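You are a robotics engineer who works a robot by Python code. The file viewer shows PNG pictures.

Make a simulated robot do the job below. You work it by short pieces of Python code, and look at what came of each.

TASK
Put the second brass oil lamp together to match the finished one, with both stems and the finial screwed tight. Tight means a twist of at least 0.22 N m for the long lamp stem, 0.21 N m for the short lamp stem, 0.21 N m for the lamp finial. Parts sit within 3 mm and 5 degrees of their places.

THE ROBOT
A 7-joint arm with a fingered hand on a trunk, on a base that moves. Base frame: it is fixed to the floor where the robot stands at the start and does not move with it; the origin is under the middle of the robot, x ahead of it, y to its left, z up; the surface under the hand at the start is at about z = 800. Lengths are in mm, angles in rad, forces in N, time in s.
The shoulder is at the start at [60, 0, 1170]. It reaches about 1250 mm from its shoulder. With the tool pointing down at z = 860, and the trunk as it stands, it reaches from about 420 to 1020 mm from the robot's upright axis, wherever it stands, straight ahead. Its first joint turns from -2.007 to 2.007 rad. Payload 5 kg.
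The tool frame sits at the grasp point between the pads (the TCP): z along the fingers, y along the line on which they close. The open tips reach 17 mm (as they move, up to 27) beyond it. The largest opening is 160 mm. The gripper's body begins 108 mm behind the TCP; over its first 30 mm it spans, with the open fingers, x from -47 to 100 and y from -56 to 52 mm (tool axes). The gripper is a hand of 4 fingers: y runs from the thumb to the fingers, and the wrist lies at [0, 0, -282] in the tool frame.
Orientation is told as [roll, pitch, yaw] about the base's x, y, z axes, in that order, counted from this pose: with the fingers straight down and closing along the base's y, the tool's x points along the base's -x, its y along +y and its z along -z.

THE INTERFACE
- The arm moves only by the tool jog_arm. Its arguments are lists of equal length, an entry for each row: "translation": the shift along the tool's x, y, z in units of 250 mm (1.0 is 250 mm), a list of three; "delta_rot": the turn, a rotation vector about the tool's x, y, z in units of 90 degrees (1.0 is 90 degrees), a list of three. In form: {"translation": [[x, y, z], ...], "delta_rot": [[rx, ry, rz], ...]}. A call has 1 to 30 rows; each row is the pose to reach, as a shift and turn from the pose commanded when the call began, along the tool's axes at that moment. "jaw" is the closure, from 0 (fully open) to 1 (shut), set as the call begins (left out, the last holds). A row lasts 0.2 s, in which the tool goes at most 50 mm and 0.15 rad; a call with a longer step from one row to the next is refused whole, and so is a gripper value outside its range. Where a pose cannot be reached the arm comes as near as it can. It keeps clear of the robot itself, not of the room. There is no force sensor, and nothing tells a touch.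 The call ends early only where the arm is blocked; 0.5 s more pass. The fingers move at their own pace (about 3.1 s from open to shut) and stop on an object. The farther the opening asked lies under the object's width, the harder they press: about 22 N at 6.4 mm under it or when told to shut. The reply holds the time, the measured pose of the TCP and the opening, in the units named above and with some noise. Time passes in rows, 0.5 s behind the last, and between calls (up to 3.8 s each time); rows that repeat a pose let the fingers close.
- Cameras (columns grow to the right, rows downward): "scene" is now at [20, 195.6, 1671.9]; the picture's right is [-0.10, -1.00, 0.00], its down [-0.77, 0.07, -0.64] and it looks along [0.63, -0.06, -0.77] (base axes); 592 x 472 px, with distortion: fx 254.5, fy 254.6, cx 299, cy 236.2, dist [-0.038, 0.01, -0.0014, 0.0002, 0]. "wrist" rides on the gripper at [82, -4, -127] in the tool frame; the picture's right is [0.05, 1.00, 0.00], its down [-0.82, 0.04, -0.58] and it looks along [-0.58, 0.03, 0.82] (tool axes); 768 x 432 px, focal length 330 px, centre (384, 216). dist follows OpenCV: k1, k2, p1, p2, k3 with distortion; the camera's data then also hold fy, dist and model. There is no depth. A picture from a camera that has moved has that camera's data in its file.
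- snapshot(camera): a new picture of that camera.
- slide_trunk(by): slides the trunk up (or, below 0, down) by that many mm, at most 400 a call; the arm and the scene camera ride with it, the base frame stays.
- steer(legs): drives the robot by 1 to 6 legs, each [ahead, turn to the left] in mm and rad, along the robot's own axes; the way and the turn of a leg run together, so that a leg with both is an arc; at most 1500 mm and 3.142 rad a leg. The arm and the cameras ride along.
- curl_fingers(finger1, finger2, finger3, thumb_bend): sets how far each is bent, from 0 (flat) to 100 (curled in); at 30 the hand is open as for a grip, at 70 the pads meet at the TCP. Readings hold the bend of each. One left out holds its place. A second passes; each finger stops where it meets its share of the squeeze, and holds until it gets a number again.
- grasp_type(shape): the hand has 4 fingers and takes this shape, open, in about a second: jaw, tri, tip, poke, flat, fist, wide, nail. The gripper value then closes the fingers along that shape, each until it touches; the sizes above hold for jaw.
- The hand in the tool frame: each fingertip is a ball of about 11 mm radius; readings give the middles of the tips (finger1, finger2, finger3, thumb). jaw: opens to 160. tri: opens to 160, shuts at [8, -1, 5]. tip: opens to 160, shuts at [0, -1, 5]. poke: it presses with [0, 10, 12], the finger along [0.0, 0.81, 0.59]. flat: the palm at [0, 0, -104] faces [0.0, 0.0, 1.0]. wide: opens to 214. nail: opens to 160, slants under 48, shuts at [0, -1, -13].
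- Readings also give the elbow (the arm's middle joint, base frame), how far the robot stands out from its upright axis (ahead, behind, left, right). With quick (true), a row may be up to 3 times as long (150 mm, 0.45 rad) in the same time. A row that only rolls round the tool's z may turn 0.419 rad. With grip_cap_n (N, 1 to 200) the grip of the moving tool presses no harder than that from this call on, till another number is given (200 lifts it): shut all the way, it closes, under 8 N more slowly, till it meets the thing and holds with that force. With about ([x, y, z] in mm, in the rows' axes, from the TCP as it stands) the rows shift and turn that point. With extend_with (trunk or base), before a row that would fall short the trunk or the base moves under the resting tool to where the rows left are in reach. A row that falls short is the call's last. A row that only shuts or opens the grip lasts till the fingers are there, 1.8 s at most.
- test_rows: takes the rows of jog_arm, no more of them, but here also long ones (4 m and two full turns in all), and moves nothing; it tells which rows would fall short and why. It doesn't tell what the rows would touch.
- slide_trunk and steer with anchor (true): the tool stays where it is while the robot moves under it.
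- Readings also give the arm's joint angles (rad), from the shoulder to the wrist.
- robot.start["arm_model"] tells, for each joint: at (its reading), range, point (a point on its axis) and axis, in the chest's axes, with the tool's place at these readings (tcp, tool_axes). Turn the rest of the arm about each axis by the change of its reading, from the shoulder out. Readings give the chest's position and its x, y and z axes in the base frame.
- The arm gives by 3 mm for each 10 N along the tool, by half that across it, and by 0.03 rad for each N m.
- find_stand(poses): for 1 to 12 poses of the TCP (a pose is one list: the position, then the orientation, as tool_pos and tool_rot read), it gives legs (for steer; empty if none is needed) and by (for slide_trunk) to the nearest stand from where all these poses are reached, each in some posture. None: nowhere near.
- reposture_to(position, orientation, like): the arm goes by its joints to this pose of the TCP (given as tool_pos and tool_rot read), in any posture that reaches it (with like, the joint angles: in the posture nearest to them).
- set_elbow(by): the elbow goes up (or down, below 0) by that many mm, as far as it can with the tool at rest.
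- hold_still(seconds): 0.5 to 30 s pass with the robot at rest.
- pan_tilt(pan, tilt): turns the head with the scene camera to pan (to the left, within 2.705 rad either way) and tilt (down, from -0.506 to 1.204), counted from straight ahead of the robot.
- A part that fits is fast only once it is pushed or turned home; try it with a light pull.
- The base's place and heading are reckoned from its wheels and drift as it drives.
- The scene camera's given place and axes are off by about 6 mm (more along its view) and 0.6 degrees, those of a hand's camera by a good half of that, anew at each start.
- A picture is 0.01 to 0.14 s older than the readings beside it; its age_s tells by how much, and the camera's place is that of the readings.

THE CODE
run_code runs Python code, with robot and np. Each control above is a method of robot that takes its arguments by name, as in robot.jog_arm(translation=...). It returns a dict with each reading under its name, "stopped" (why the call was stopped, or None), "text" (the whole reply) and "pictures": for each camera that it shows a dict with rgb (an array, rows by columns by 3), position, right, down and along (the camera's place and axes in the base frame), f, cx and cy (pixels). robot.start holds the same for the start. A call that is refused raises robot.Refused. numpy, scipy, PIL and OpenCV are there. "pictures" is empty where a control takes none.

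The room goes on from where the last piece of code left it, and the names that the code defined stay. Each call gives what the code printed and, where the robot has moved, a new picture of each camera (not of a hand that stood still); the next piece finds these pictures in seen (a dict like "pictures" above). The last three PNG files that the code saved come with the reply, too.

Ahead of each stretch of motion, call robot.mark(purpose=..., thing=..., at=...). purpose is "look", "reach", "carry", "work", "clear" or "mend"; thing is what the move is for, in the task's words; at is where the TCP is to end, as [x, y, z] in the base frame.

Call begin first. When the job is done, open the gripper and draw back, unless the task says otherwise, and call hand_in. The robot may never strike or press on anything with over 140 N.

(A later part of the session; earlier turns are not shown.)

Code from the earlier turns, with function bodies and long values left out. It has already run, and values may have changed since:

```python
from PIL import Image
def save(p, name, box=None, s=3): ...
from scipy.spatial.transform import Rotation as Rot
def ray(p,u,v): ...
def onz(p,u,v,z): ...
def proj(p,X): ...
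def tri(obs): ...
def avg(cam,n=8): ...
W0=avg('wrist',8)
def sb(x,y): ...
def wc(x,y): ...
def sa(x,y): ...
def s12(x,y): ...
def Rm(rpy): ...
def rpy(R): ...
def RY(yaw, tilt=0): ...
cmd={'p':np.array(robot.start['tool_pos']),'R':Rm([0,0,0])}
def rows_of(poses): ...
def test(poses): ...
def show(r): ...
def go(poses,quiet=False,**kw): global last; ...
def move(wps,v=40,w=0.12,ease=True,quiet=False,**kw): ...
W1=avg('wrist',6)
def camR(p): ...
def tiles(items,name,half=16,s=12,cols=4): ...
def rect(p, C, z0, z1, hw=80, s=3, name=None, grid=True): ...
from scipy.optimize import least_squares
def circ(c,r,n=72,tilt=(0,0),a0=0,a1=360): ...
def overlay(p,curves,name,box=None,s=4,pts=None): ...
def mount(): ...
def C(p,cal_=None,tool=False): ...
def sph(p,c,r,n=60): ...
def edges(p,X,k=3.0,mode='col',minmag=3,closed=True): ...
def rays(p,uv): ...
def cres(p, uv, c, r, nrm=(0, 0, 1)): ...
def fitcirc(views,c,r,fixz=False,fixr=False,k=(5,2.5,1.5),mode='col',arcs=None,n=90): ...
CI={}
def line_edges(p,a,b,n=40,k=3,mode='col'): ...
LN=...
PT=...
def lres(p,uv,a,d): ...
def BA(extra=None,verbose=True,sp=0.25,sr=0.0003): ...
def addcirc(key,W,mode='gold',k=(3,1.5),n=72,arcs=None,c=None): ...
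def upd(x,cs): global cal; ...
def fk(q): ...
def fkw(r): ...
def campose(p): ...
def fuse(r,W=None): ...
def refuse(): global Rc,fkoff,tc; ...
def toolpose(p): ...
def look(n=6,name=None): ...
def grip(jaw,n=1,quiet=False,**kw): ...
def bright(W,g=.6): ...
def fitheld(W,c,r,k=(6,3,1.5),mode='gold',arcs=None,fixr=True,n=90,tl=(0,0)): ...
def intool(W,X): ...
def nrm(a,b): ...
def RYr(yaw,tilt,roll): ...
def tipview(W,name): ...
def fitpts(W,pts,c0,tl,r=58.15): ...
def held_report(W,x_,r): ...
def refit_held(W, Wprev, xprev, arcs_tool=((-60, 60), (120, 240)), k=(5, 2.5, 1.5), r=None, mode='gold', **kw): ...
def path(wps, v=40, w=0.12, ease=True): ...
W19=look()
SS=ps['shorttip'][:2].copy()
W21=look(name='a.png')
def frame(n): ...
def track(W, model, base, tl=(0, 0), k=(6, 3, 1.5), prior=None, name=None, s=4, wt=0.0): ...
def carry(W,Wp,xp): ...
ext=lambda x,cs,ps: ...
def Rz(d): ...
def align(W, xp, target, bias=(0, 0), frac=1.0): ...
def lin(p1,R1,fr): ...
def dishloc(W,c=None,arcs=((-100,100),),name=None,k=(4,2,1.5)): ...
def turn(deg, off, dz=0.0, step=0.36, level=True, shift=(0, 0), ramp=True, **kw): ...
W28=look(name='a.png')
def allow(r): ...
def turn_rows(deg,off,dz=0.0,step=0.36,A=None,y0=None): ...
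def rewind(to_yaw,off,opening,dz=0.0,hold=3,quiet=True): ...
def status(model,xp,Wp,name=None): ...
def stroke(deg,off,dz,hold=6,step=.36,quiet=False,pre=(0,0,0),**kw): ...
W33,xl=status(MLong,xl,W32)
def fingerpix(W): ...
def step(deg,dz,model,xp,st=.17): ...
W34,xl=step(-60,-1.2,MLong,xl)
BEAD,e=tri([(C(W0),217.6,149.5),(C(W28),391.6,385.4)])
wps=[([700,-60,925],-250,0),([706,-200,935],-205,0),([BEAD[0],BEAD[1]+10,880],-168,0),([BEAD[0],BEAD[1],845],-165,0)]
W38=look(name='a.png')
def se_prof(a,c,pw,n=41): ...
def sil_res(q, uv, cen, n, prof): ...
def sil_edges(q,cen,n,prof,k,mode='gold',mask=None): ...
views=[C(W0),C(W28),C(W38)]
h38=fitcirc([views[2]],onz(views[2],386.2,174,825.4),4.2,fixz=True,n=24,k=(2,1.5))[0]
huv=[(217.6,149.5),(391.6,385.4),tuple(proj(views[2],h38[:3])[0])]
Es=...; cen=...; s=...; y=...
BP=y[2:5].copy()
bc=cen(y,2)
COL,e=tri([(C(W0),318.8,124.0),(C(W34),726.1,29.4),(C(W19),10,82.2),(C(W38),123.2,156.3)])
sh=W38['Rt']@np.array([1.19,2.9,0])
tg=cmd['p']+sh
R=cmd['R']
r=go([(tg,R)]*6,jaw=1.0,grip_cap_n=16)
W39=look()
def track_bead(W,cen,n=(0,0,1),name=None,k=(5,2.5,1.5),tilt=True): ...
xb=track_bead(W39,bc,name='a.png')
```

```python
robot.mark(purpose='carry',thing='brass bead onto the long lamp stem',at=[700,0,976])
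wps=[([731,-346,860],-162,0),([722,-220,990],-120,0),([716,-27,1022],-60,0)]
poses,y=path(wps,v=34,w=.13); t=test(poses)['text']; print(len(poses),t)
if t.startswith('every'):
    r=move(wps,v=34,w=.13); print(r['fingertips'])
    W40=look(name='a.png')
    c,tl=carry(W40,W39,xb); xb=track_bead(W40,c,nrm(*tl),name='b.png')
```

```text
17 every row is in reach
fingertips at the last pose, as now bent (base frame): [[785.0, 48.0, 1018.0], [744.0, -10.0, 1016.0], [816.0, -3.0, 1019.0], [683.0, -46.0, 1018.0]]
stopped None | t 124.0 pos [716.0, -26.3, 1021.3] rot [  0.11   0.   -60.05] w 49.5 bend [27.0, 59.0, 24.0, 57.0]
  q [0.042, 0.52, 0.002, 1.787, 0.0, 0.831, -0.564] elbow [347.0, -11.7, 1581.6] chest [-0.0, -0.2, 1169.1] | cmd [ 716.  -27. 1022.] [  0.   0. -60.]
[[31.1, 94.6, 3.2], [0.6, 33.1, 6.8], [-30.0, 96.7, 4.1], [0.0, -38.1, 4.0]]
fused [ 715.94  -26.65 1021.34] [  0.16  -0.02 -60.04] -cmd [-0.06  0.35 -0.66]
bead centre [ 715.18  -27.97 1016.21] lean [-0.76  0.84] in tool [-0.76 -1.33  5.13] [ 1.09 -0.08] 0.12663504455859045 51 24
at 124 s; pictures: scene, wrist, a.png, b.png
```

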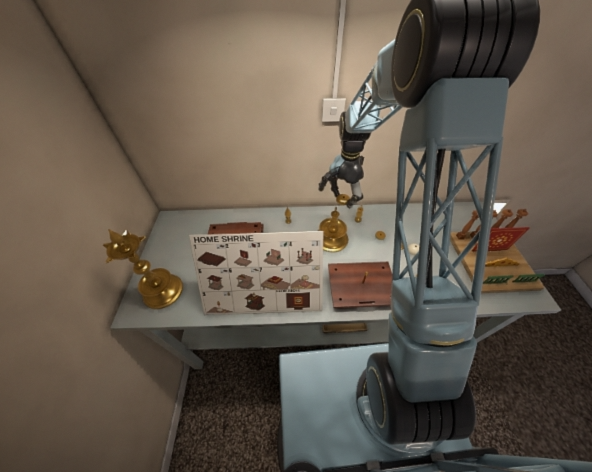

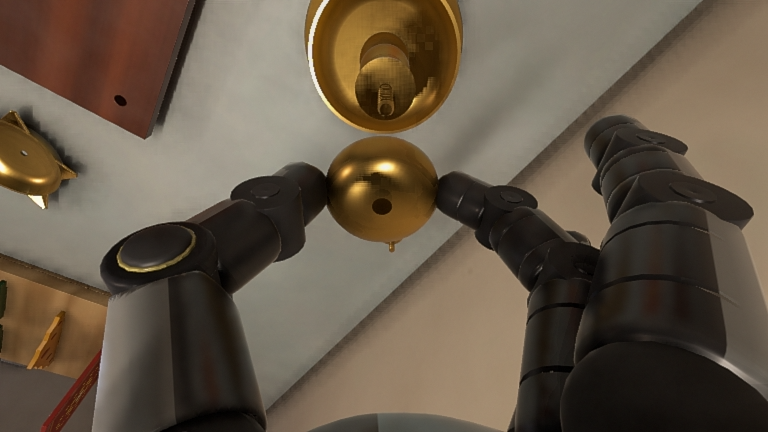

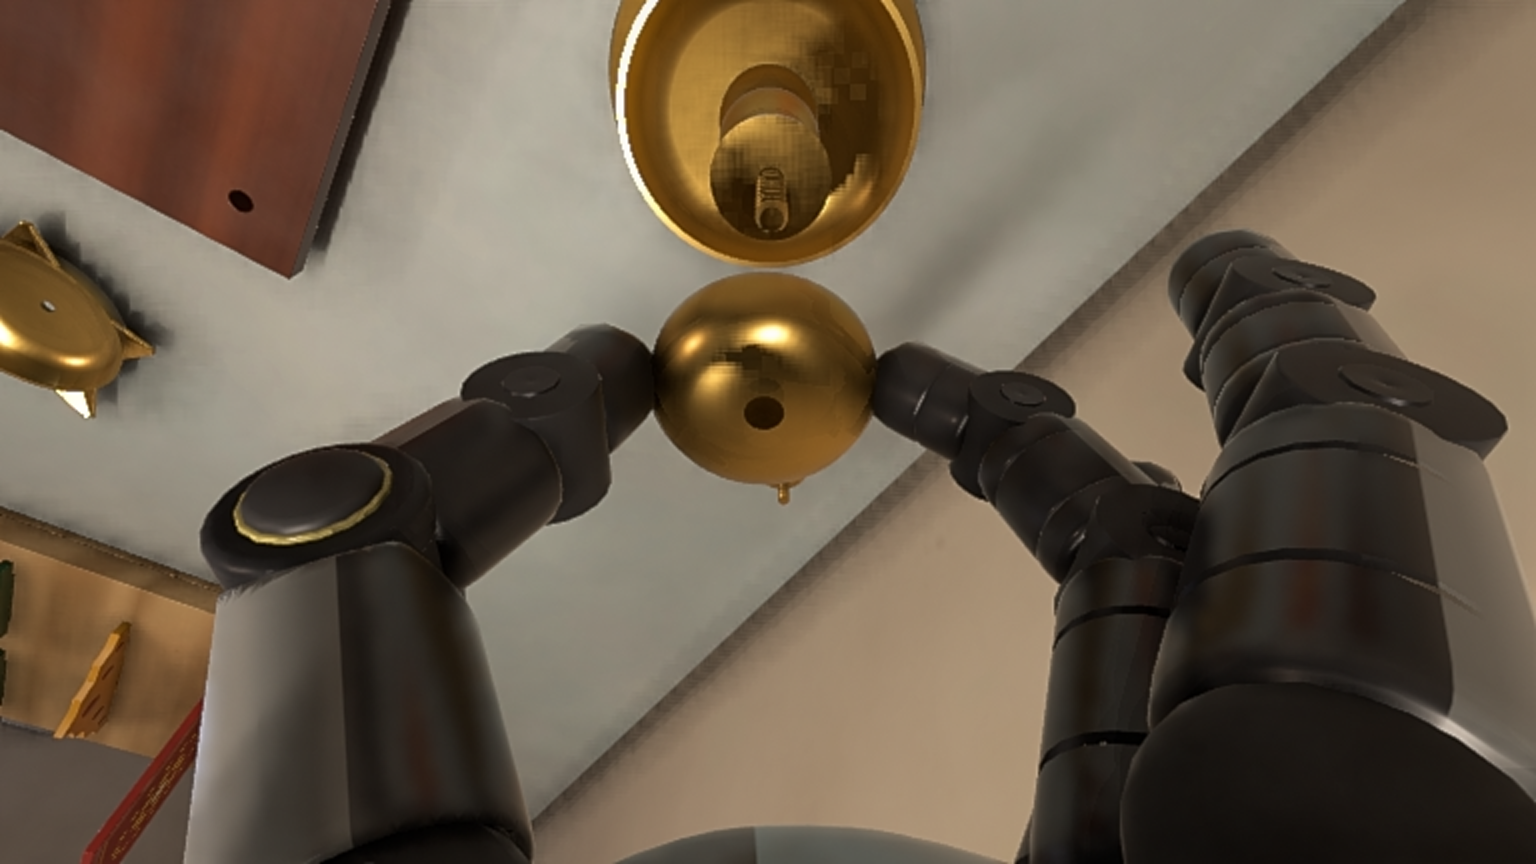

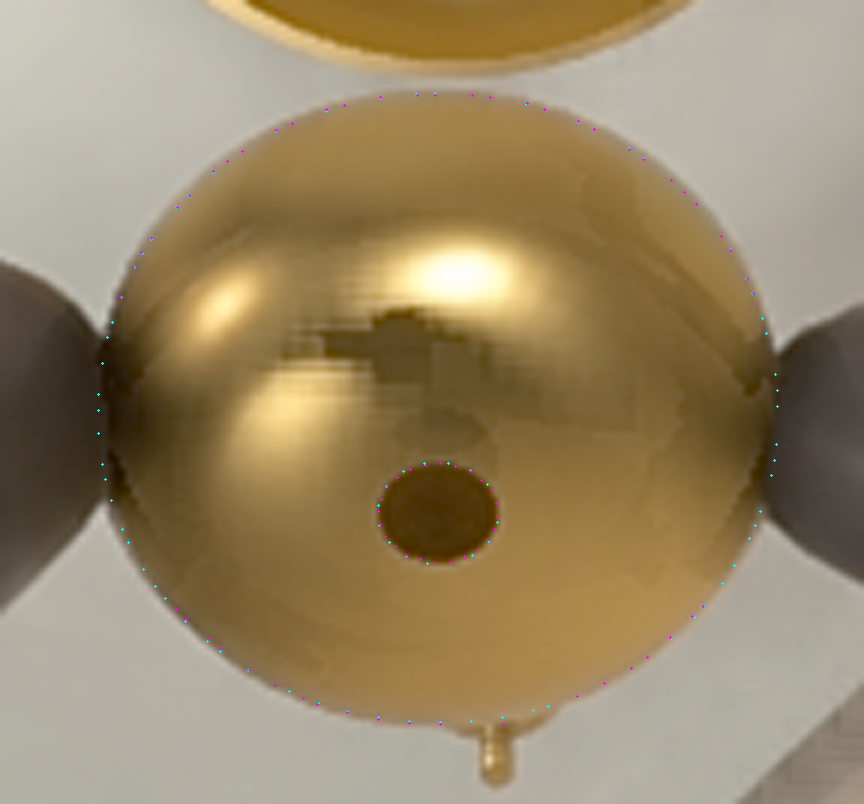

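```python
MLongTop=[(17.06,95.1,[(-180,180)],'col'),(2.97,129.3,[(0,360)],'col'),(58.17,10.8,[(70,290)],'col')]
q=C(W40)
xs=track(W40,MLongTop,[699.7,0.3,862.8],k=(4,2,1.5),wt=300,name='a.png',s=6)
tip=xs[:3]+nrm(*xs[3:])*129.3; print('tip',tip,proj(q,tip))
ims=[overlay(bright(W40,.8),[],None,box=(0,95,100,225),s=6),overlay(bright(W38,.8),[],None,box=(235,302,335,432),s=6),overlay(bright(W33,.8),[],None,box=(360,302,460,432),s=6)]
Image.fromarray(np.hstack(ims)).save('b.png')
```

```text
base [700.07  -0.18 863.17] lean deg [ 0.   -0.06] | in tool [ 30.92  -0.98 158.15] [-0.07  0.13] res [0.21, 0.46, 0.13] [57, 50, 26]
tip [700.07  -0.32 992.47] [[385.9  109.17]]
at 124 s; pictures: a.png, b.png
```

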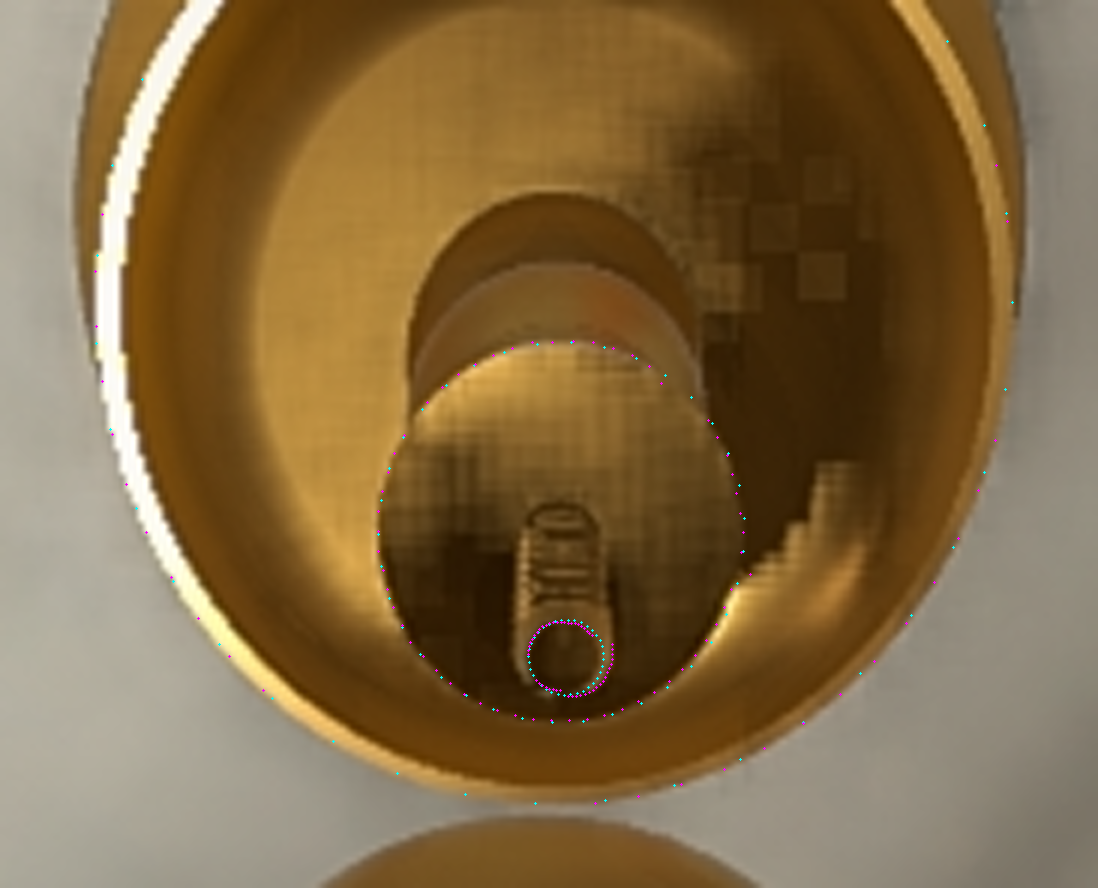

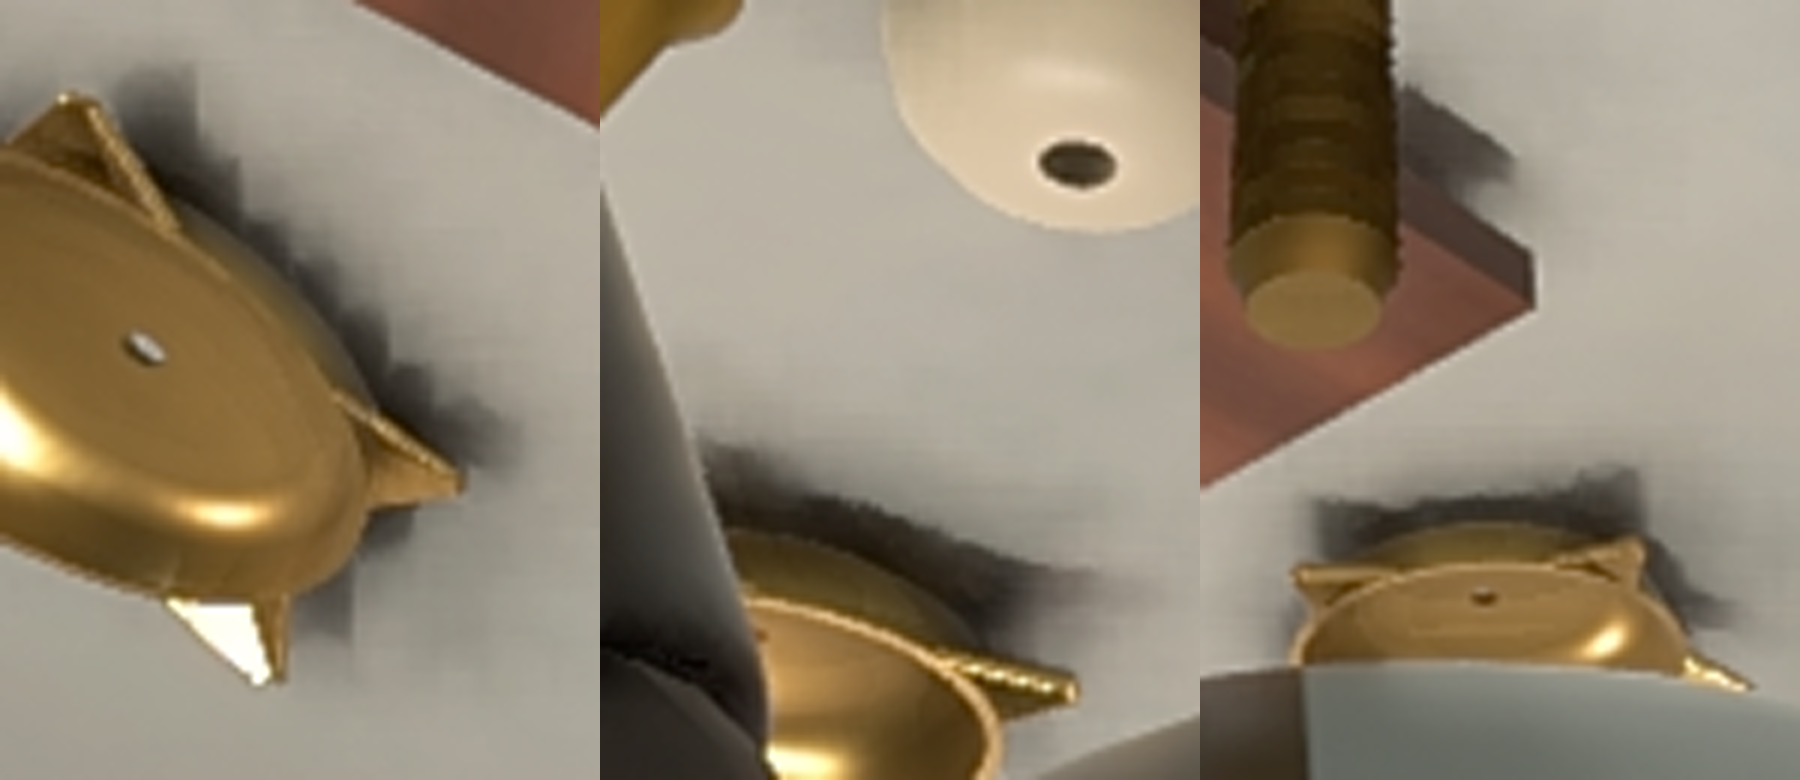

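```python
tg=cmd['p']+[-15.05,27.55,-9.2]
r=go([(cmd['p']+(tg-cmd['p'])*np.array([f,f,g]),cmd['R']) for f,g in ((.25,0),(.65,.2),(.92,.65),(1,1))])
W41=look()
c,tl=carry(W41,W40,xb); xb=track_bead(W41,c,nrm(*tl))
MLongUnder=[(17.06,95.1,[(-60,60)],'col'),(58.17,10.8,[(-115,115)],'col')]
xs=track(W41,MLongUnder,xs[:3],k=(4,2,1.5),wt=3000,name='a.png',s=5)
print('bead - stud',xb[:3]-(xs[:3]+[0,0,129.3]))
```

```text
stopped None | t 125.2 pos [701.2, 0.1, 1012.8] rot [  0.06   0.11 -60.22] w 49.5 bend [27.0, 59.0, 24.0, 57.0]
  q [0.005, 0.508, 0.007, 1.836, 0.0, 0.796, -0.52] elbow [340.1, 1.0, 1585.6] chest [0.1, -0.7, 1169.1] | cmd [ 700.95    0.55 1012.8 ] [  0.   0. -60.]
fused [ 700.82   -0.07 1012.46] [  0.13   0.1  -60.22] -cmd [-0.13 -0.62 -0.34]
bead centre [ 699.14    0.06 1009.45] lean [-0.22  0.01] in tool [ 0.94 -1.4   3.01] [ 0.22 -0.06] 0.2925179320203597 51 24
base [700.33  -0.6  863.11] lean deg [-0. -0.] | in tool [ -0.47  -1.03 149.35] [0.1  0.13] res [0.08, 0.08] [20, 37]
bead - stud [-1.19  0.66 17.04]
at 125 s; pictures: scene, wrist, a.png
```

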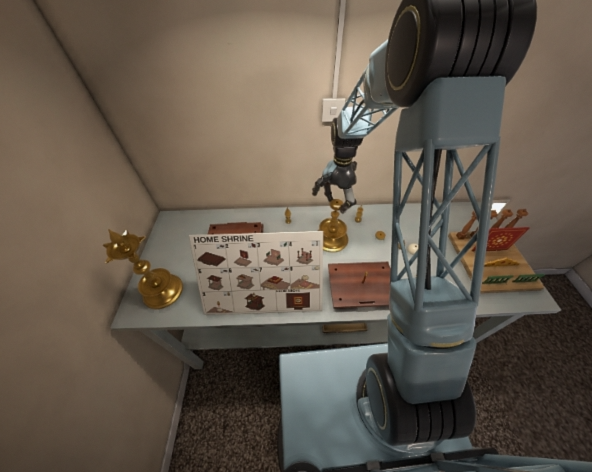

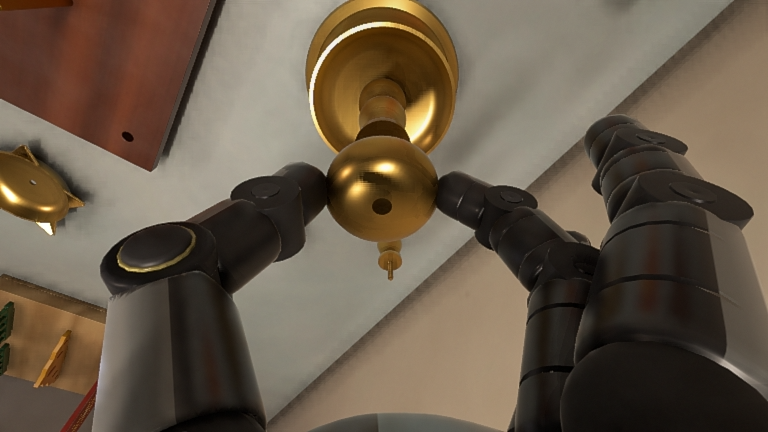

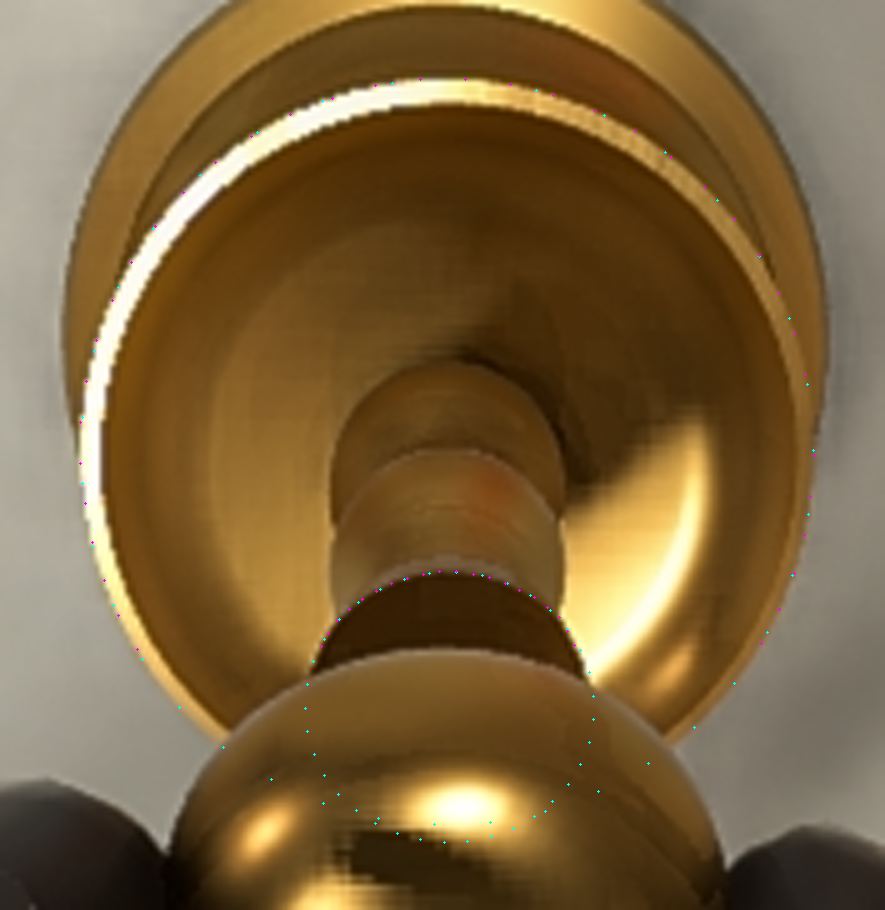

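```python
def holepix(W,uv,c,r=4.4):
    q=C(W); x_=fitcirc([q],onz(q,*uv,c),r,fixz=True,n=24,k=(3,1.5))[0]; return proj(q,x_[:3])[0]
h0=holepix(W41,(382,206),W41['P'][2]+7); print(h0,holepix(W40,(382,206),W40['P'][2]+7))
p=cmd['p']+W41['Rt']@np.array([.45,.6,0])
r=go([(p+[0,0,z],cmd['R']) for z in (-.5,-2.5,-5,-7.5)])
W42=look(); print(holepix(W42,(382,206),W42['P'][2]+7))
xs2=track(W42,MLongUnder,xs[:3],k=(4,2,1.5),wt=3000)
save(W42,'a.png',(290,20,480,260),4)
```

```text
[381.53 206.19] [381.54 206.2 ]
stopped None | t 126.3 pos [701.0, 2.6, 1005.7] rot [  0.17   0.11 -60.22] w 49.5 bend [27.0, 59.0, 24.0, 57.0]
  q [0.005, 0.517, 0.007, 1.84, 0.0, 0.784, -0.518] elbow [344.4, -2.5, 1582.3] chest [0.2, -0.6, 1169.0] | cmd [ 701.25    1.24 1005.3 ] [  0.   0. -60.]
fused [ 700.1     0.78 1004.94] [  0.18   0.15 -60.23] -cmd [-1.14 -0.46 -0.36]
[381.53 206.19]
base [702.09  -4.24 851.14] lean deg [-0. -0.] | in tool [ -5.75  -1.25 153.79] [0.15 0.18] res [0.28, 0.19] [17, 37]
at 126 s; pictures: scene, wrist, a.png
```

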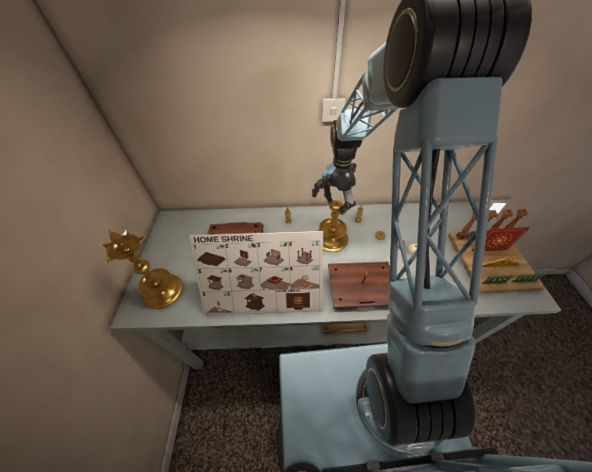

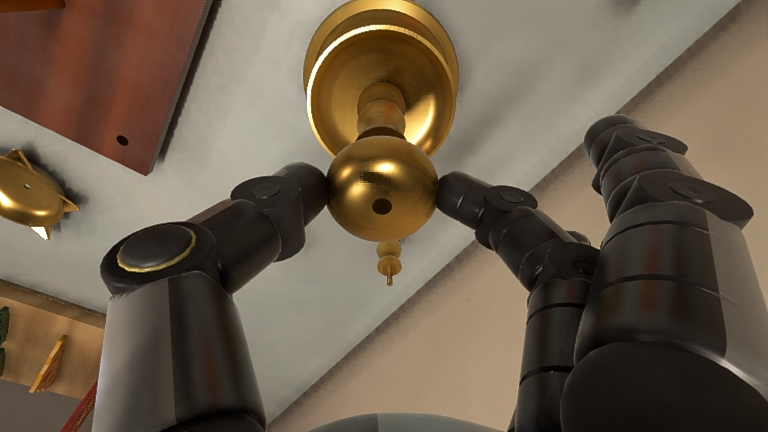

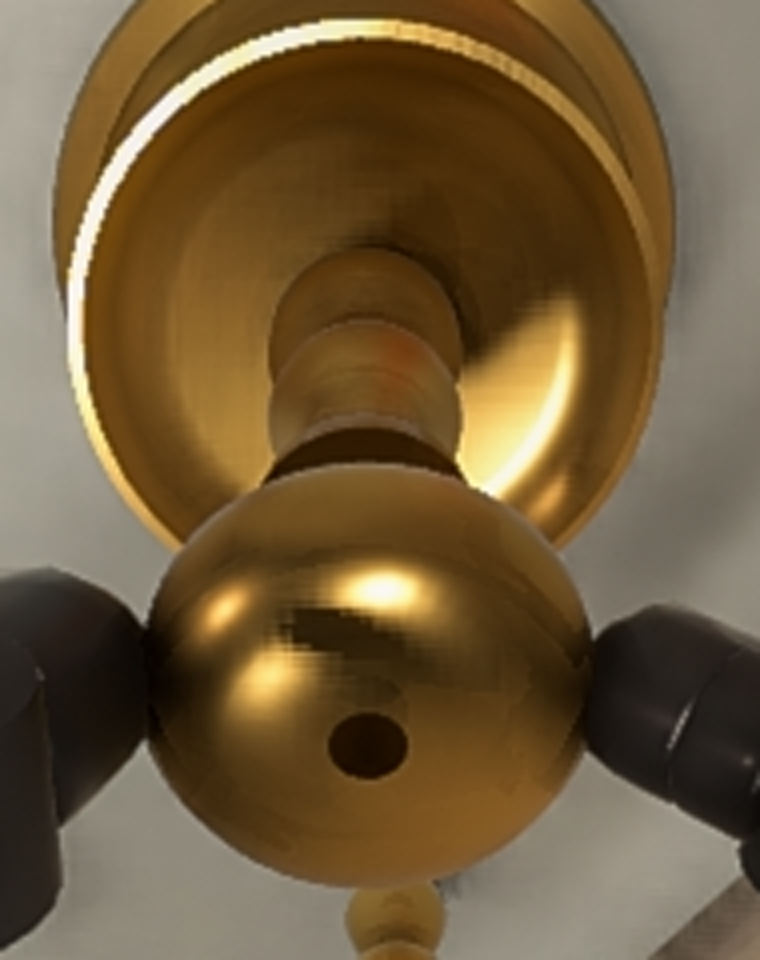

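```python
p=cmd['p'].copy()
r=go([(p+[0,0,z],cmd['R']) for z in (-3,-9,-16,-22,-26.5,-29,-29.8)])
W43=look(); print(holepix(W43,(382,206),W43['P'][2]+7))
print(dishloc(W43,arcs=((-105,105),)))
save(W43,'a.png',(290,20,480,260),4)
ims=[rect(C(W),SS,790,900,hw=30,s=8) for W in (W28,W21,W42)]
Image.fromarray(np.hstack(ims)).save('b.png')
```

```text
stopped None | t 127.9 pos [701.0, 1.6, 976.0] rot [  0.17   0.11 -60.16] w 49.5 bend [27.0, 59.0, 24.0, 57.0]
  q [0.005, 0.555, 0.009, 1.854, -0.002, 0.731, -0.517] elbow [357.7, -1.1, 1572.6] chest [-0.1, -0.5, 1169.1] | cmd [701.25   1.24 975.5 ] [  0.   0. -60.]
fused [700.26   1.33 975.79] [  0.2    0.14 -60.19] -cmd [-0.99  0.1   0.29]
[382.46 207.23]
(array([701.77,  -1.12, 867.49]), 0.3680912489242968)
at 128 s; pictures: scene, wrist, a.png, b.png
```

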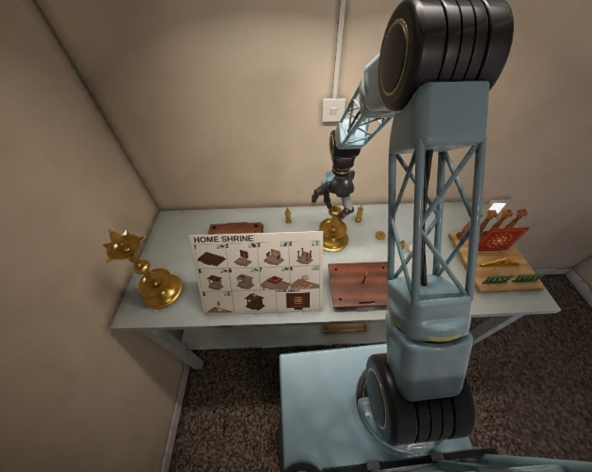

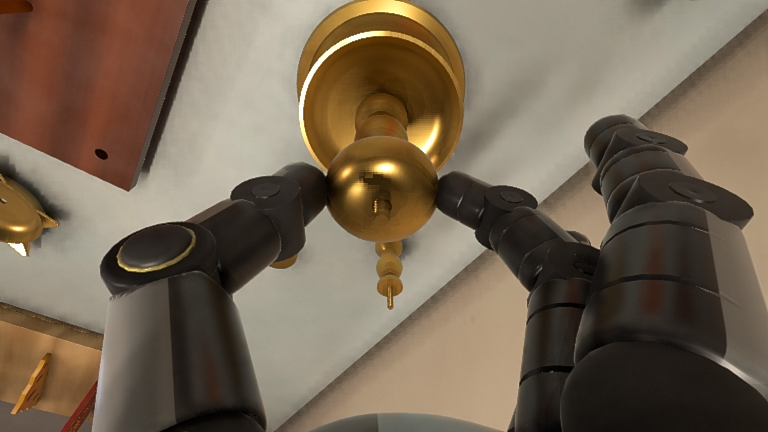

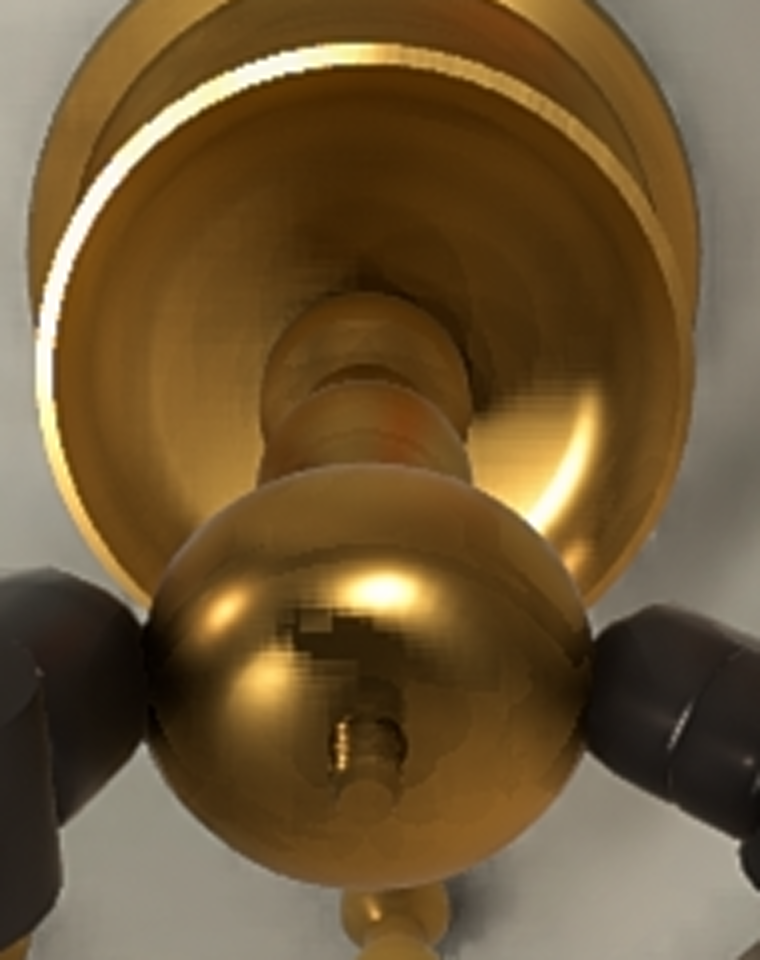

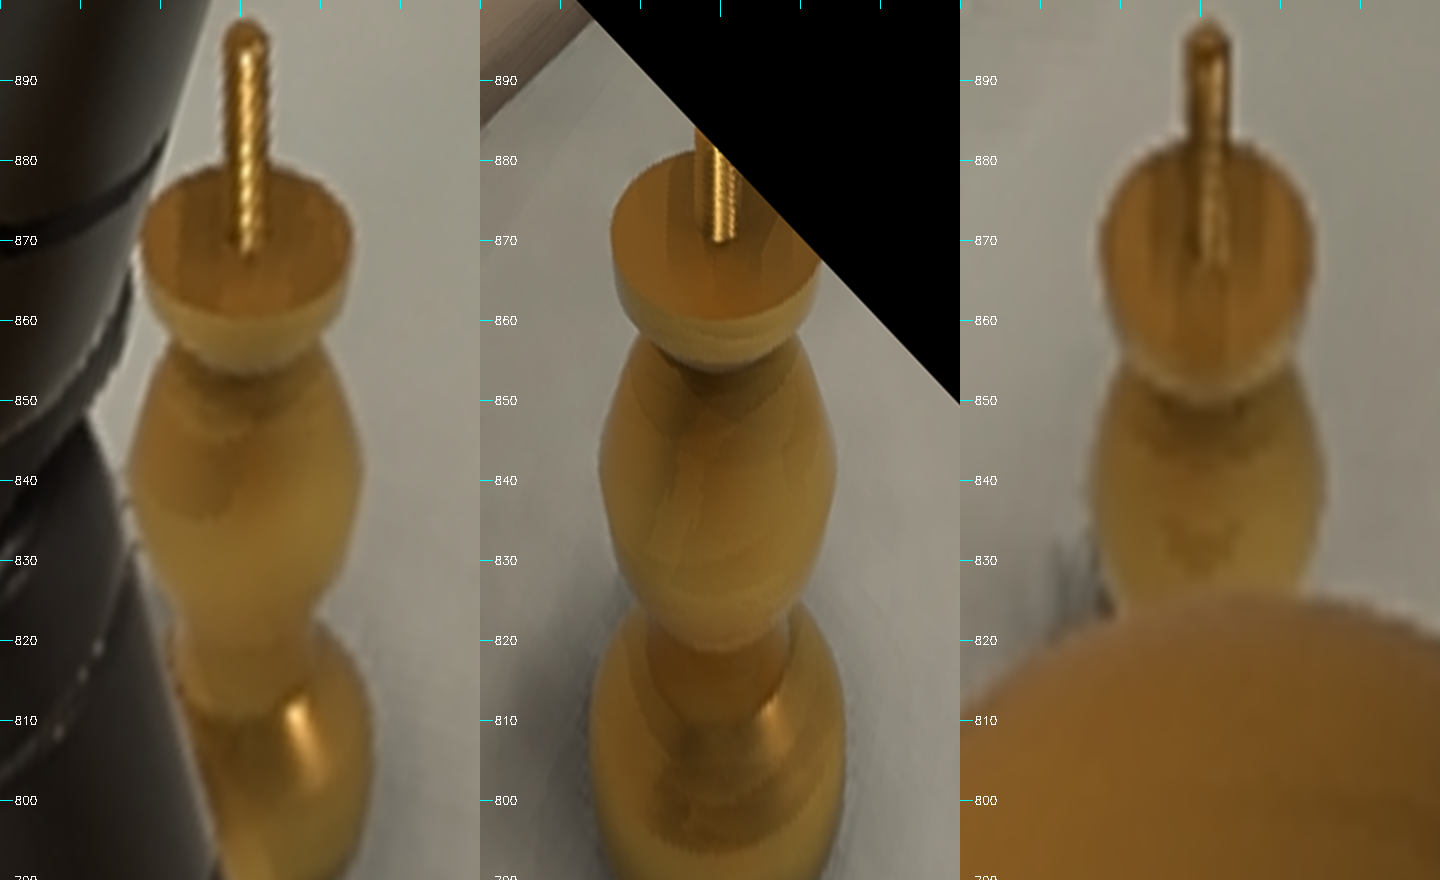

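```python
robot.mark(purpose='clear',thing='brass bead of the lamp',at=[728,-47,976])
p=cmd['p'].copy(); R=cmd['R']; fw=-R[:,0]
r=go([(p,R)]*3+[(p+fw*d,R) for d in (6,24,50)],jaw=1-72/160,quiet=True)
SS=np.array([799.8,-142.0]); R=RY(-20)
tg=np.r_[SS,846.5]+R[:,1]*2.2+[.6,-.3,0]
robot.mark(purpose='reach',thing='short lamp stem',at=list(map(float,tg)))
r=move([([765,-105,955],-40,0),([tg[0]-5,tg[1]+1.5,905],-22,0),(tg,-20,0)],v=24,w=.1,jaw=1-44/160); print(r['fingertips'])
W44=look(name='a.png')
```

```text
stopped None | t 133.4 pos [802.6, -139.7, 847.1] rot [  0.06  -0.06 -19.94] w 43.4 bend [1.0, 59.0, 3.0, 59.0]
  q [0.281, 0.904, 0.141, 1.52, -0.164, 0.724, -1.293] elbow [463.9, -111.3, 1444.7] chest [0.3, -1.0, 1169.2] | cmd [ 801.15 -140.23  846.5 ] [  0.   0. -20.]
[[30.1, 125.1, -15.3], [0.4, 31.8, 6.5], [-30.0, 122.5, -11.9], [0.1, -35.2, 4.7]]
fused [ 802.5  -141.33  847.55] [  0.15  -0.14 -19.93] -cmd [ 1.35 -1.1   1.05]
at 133 s; pictures: scene, wrist, a.png
```

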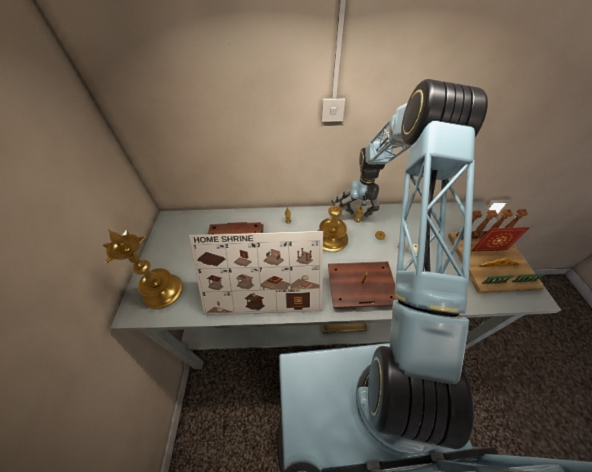

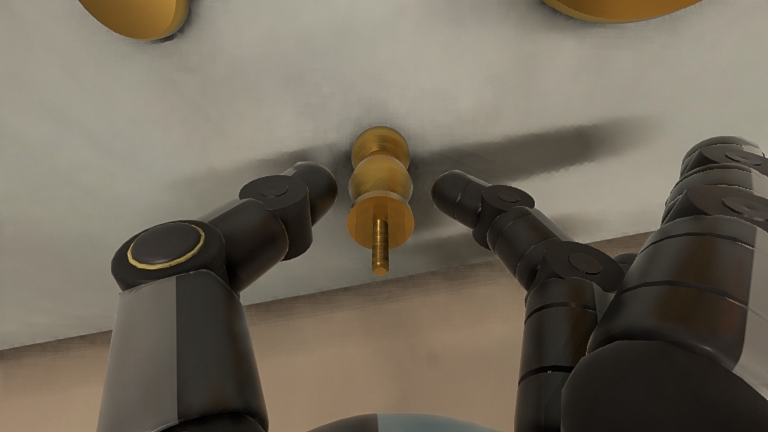

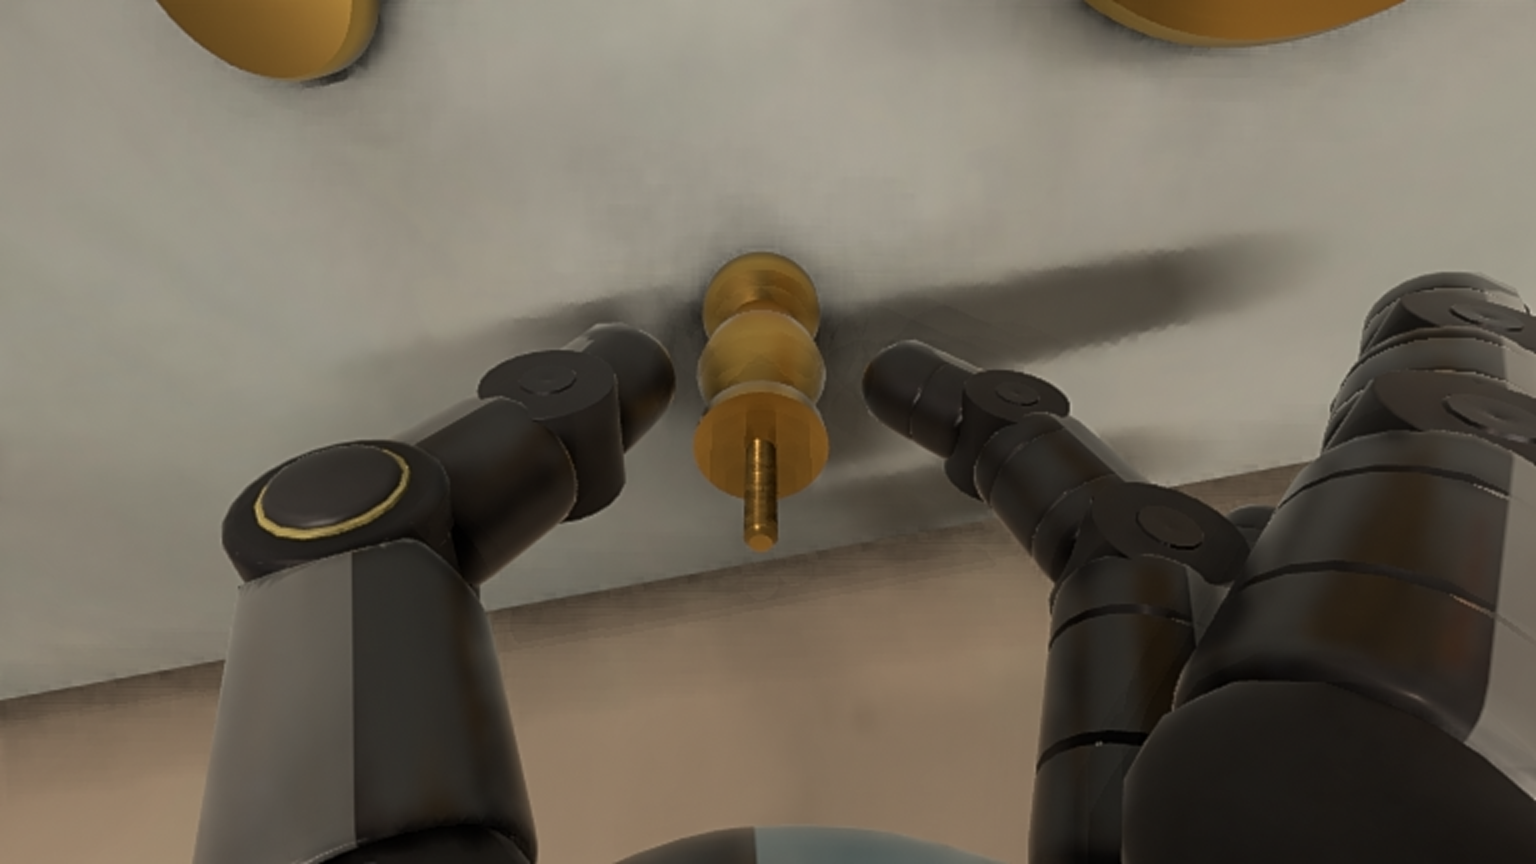

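```python
q=C(W44)
tp=fitcirc([q],onz(q,380.2,270.8,895.5),2.2,fixz=True,n=24,k=(2,1.5))[0]; uv=proj(q,tp[:3])[0]; print(tp,uv)
PT['shorttip']+=[(W44,*uv),(W28,501.1,341.2)]
CI['shorttop']=(np.array([800.3,-142.2,869.5,13.3]),[])
def around(W,c,arcs):
    d=C(W)['position']-c[:3]; a=np.degrees(np.arctan2(d[1],d[0])); return [(a+a0,a+a1) for a0,a1 in arcs]
for W,arcs in ((W44,[(-160,160)]),(W28,[(-160,160)]),(W1,[(-160,160)]),(W43,[(-160,160)])):
    print(addcirc('shorttop',W,mode='col',arcs=around(W,CI['shorttop'][0],arcs),k=(3,1.5),n=48))
LN['back'].append((W44,line_edges(W44,(5,349),(105,331),20))); LN['back'].append((W44,line_edges(W44,(250,304),(485,262),40)))
PT['domehole']=[(W0,197.1,41.2),(W28,291.9,383.2)]
LN['back'].append((W43,line_edges(W43,(280,424),(480,250),40))); LN['back'].append((W43,line_edges(W43,(640,115),(760,12),30)))
x,cs,ps=BA(extra=ext,sp=.6,sr=.0007,verbose=False); upd(x,cs)
print(x[:3],np.degrees(x[3:6]),x[6],cs['shorttop'],ps['shorttip'],cs['longtop'],ps['longtip'])
hS=cs['shorttop'][2]-x[6]; tS=ps['shorttip'][2]-x[6]
MShort=[(15.6,2,[(-55,55)],'col'),(cs['shorttop'][3],hS,[(-160,160)],'col'),(tp[3],tS,[(0,360)],'col')]
xs=track(W44,MShort,[*cs['shorttop'][:2],x[6]],name='a.png',s=6)
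```

```text
[ 801.67 -143.22  895.5     1.97] [379.83 271.12]
(array([ 801.37, -143.06,  869.5 ,   13.57]), 0.08775600308006389)
(array([ 799.87, -143.7 ,  869.5 ,   13.35]), 0.07910138683452181)
(array([ 799.14, -140.88,  869.5 ,   13.79]), 0.48608219339509706)
(array([ 799.58, -142.15,  869.5 ,   13.79]), 0.28014361371561947)
[-1.93 -1.3  -2.06] [-0.3   0.11  0.14] 800.5478988951071 [ 799.43 -141.86  871.08   13.51] [ 799.44 -141.92  897.04] [822.91 -10.04 895.75  17.12] [822.92 -10.03 930.04]
base [ 800.54 -142.71  800.23] lean deg [ 0.05 -0.09] | in tool [ 1.49 -2.09 47.3 ] [-0.22  0.08] res [0.15, 0.17, 0.14] [18, 52, 52]
at 133 s; pictures: a.png
```

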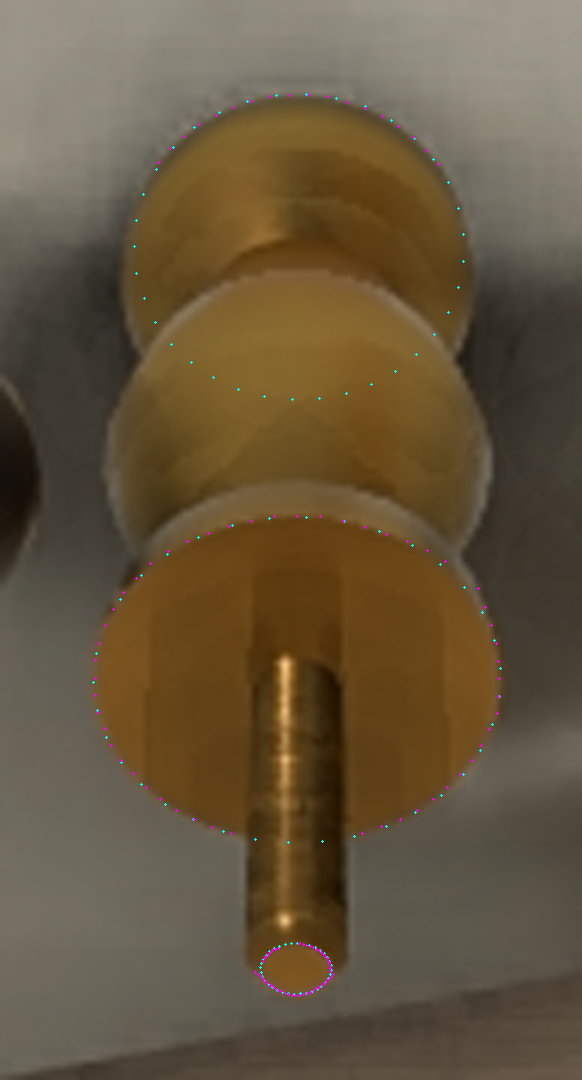

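```python
p=cmd['p']+W44['Rt']@np.array([1.5,-.7,.5])
r=go([(p,cmd['R'])]*7,jaw=1.0,grip_cap_n=200); print(r['fingertips'])
W45=look()
xs=track(W45,MShort,xs[:3],name='a.png',s=5)
```

```text
stopped None | t 135.3 pos [800.4, -140.0, 844.5] rot [  0.06  -0.06 -19.94] w 23.9 bend [18.0, 65.0, 18.0, 63.0]
  q [0.281, 0.904, 0.14, 1.527, -0.164, 0.719, -1.292] elbow [463.9, -111.3, 1444.7] chest [0.5, -0.9, 1169.2] | cmd [ 799.51 -140.38  845.99] [  0.   0. -20.]
[[30.0, 105.9, -0.7], [-0.2, 20.6, 6.6], [-29.8, 104.4, 0.1], [0.1, -24.4, 3.8]]
fused [ 800.12 -140.8   845.37] [  0.15  -0.1  -19.96] -cmd [ 0.61 -0.43 -0.62]
base [ 800.1  -141.65  800.2 ] lean deg [ 0.09 -0.06] | in tool [-0.2  -0.92 45.17] [-0.2   0.13] res [0.12, 0.21, 0.13] [18, 53, 52]
at 135 s; pictures: scene, wrist, a.png
```

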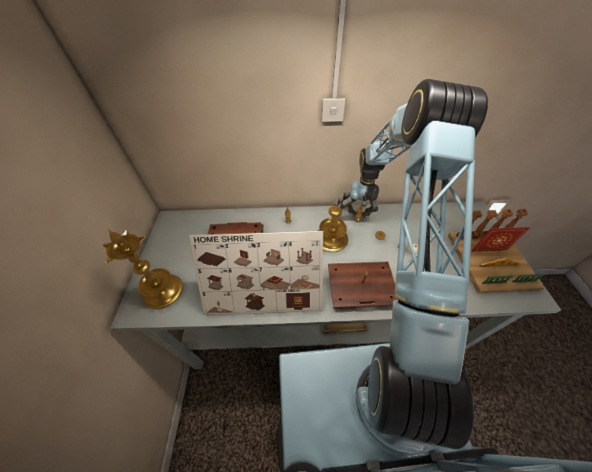

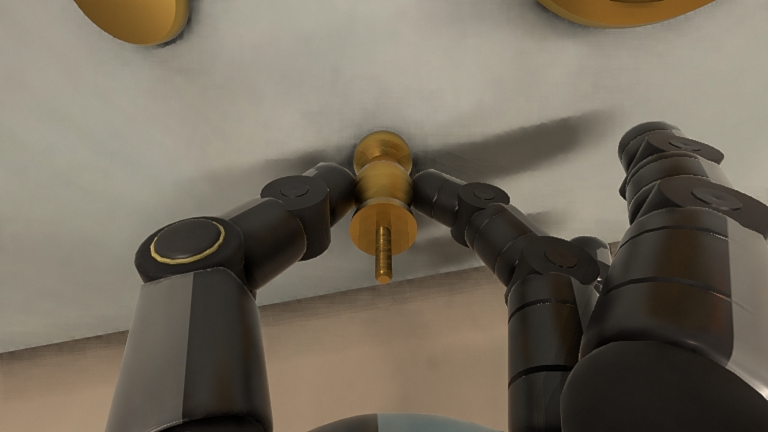

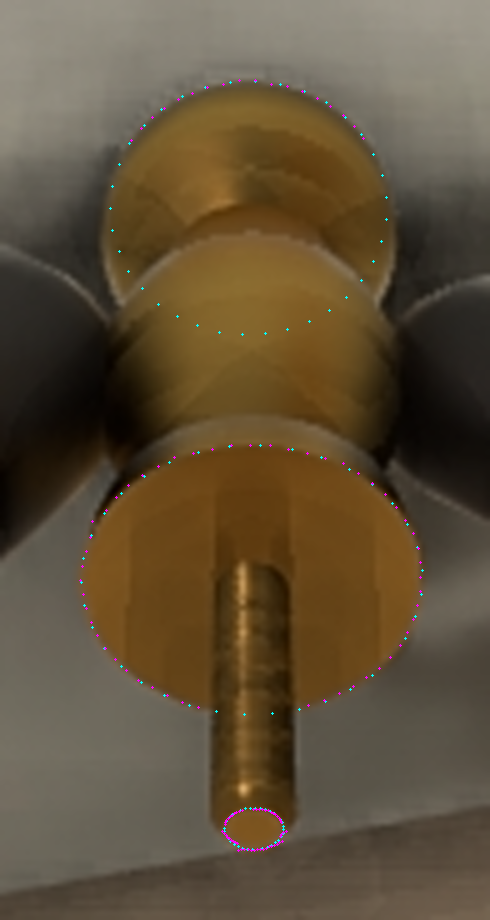

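```python
robot.mark(purpose='carry',thing='short lamp stem',at=[700,0,1035])
wps=[([798,-140,890],-14,0),([775,-115,1015],40,0),([726,-2,1048],100,0)]
poses,y=path(wps,v=30,w=.135); t=test(poses)['text']; print(len(poses),t)
if t.startswith('every'):
    r=move(wps,v=30,w=.135); print(r['fingertips'],allow(r))
    W46=look(name='a.png')
    xs=track(W46,MShort,*carry(W46,W45,xs),name='b.png',s=4)
```

```text
18 every row is in reach
fingertips at the last pose, as now bent (base frame): [[626.0, -50.0, 1049.0], [705.0, -5.0, 1042.0], [617.0, 10.0, 1048.0], [750.0, 3.0, 1044.0]]
stopped None | t 139.4 pos [724.8, -1.6, 1047.0] rot [  0.34   0.   100.04] w 23.9 bend [25.0, 65.0, 23.0, 63.0]
  q [0.545, 0.627, 0.752, 1.744, -0.504, 0.979, -2.915] elbow [347.9, -140.0, 1555.5] chest [-0.1, -0.2, 1170.6] | cmd [ 726.   -2. 1048.] [  0.   0. 100.]
[[30.1, 96.5, 3.9], [-0.2, 20.6, 6.6], [-29.9, 98.5, 2.6], [0.1, -24.4, 3.8]] [359.99 -30.02]
fused [ 724.69   -1.74 1047.32] [  0.32   0.01 100.11] -cmd [-1.31  0.26 -0.68]
base [ 725.24   -1.52 1002.32] lean deg [0.21 0.25] | in tool [-0.13 -0.83 45.  ] [-0.2   0.07] res [0.12, 0.14, 0.14] [16, 46, 54]
at 139 s; pictures: scene, wrist, a.png, b.png
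```

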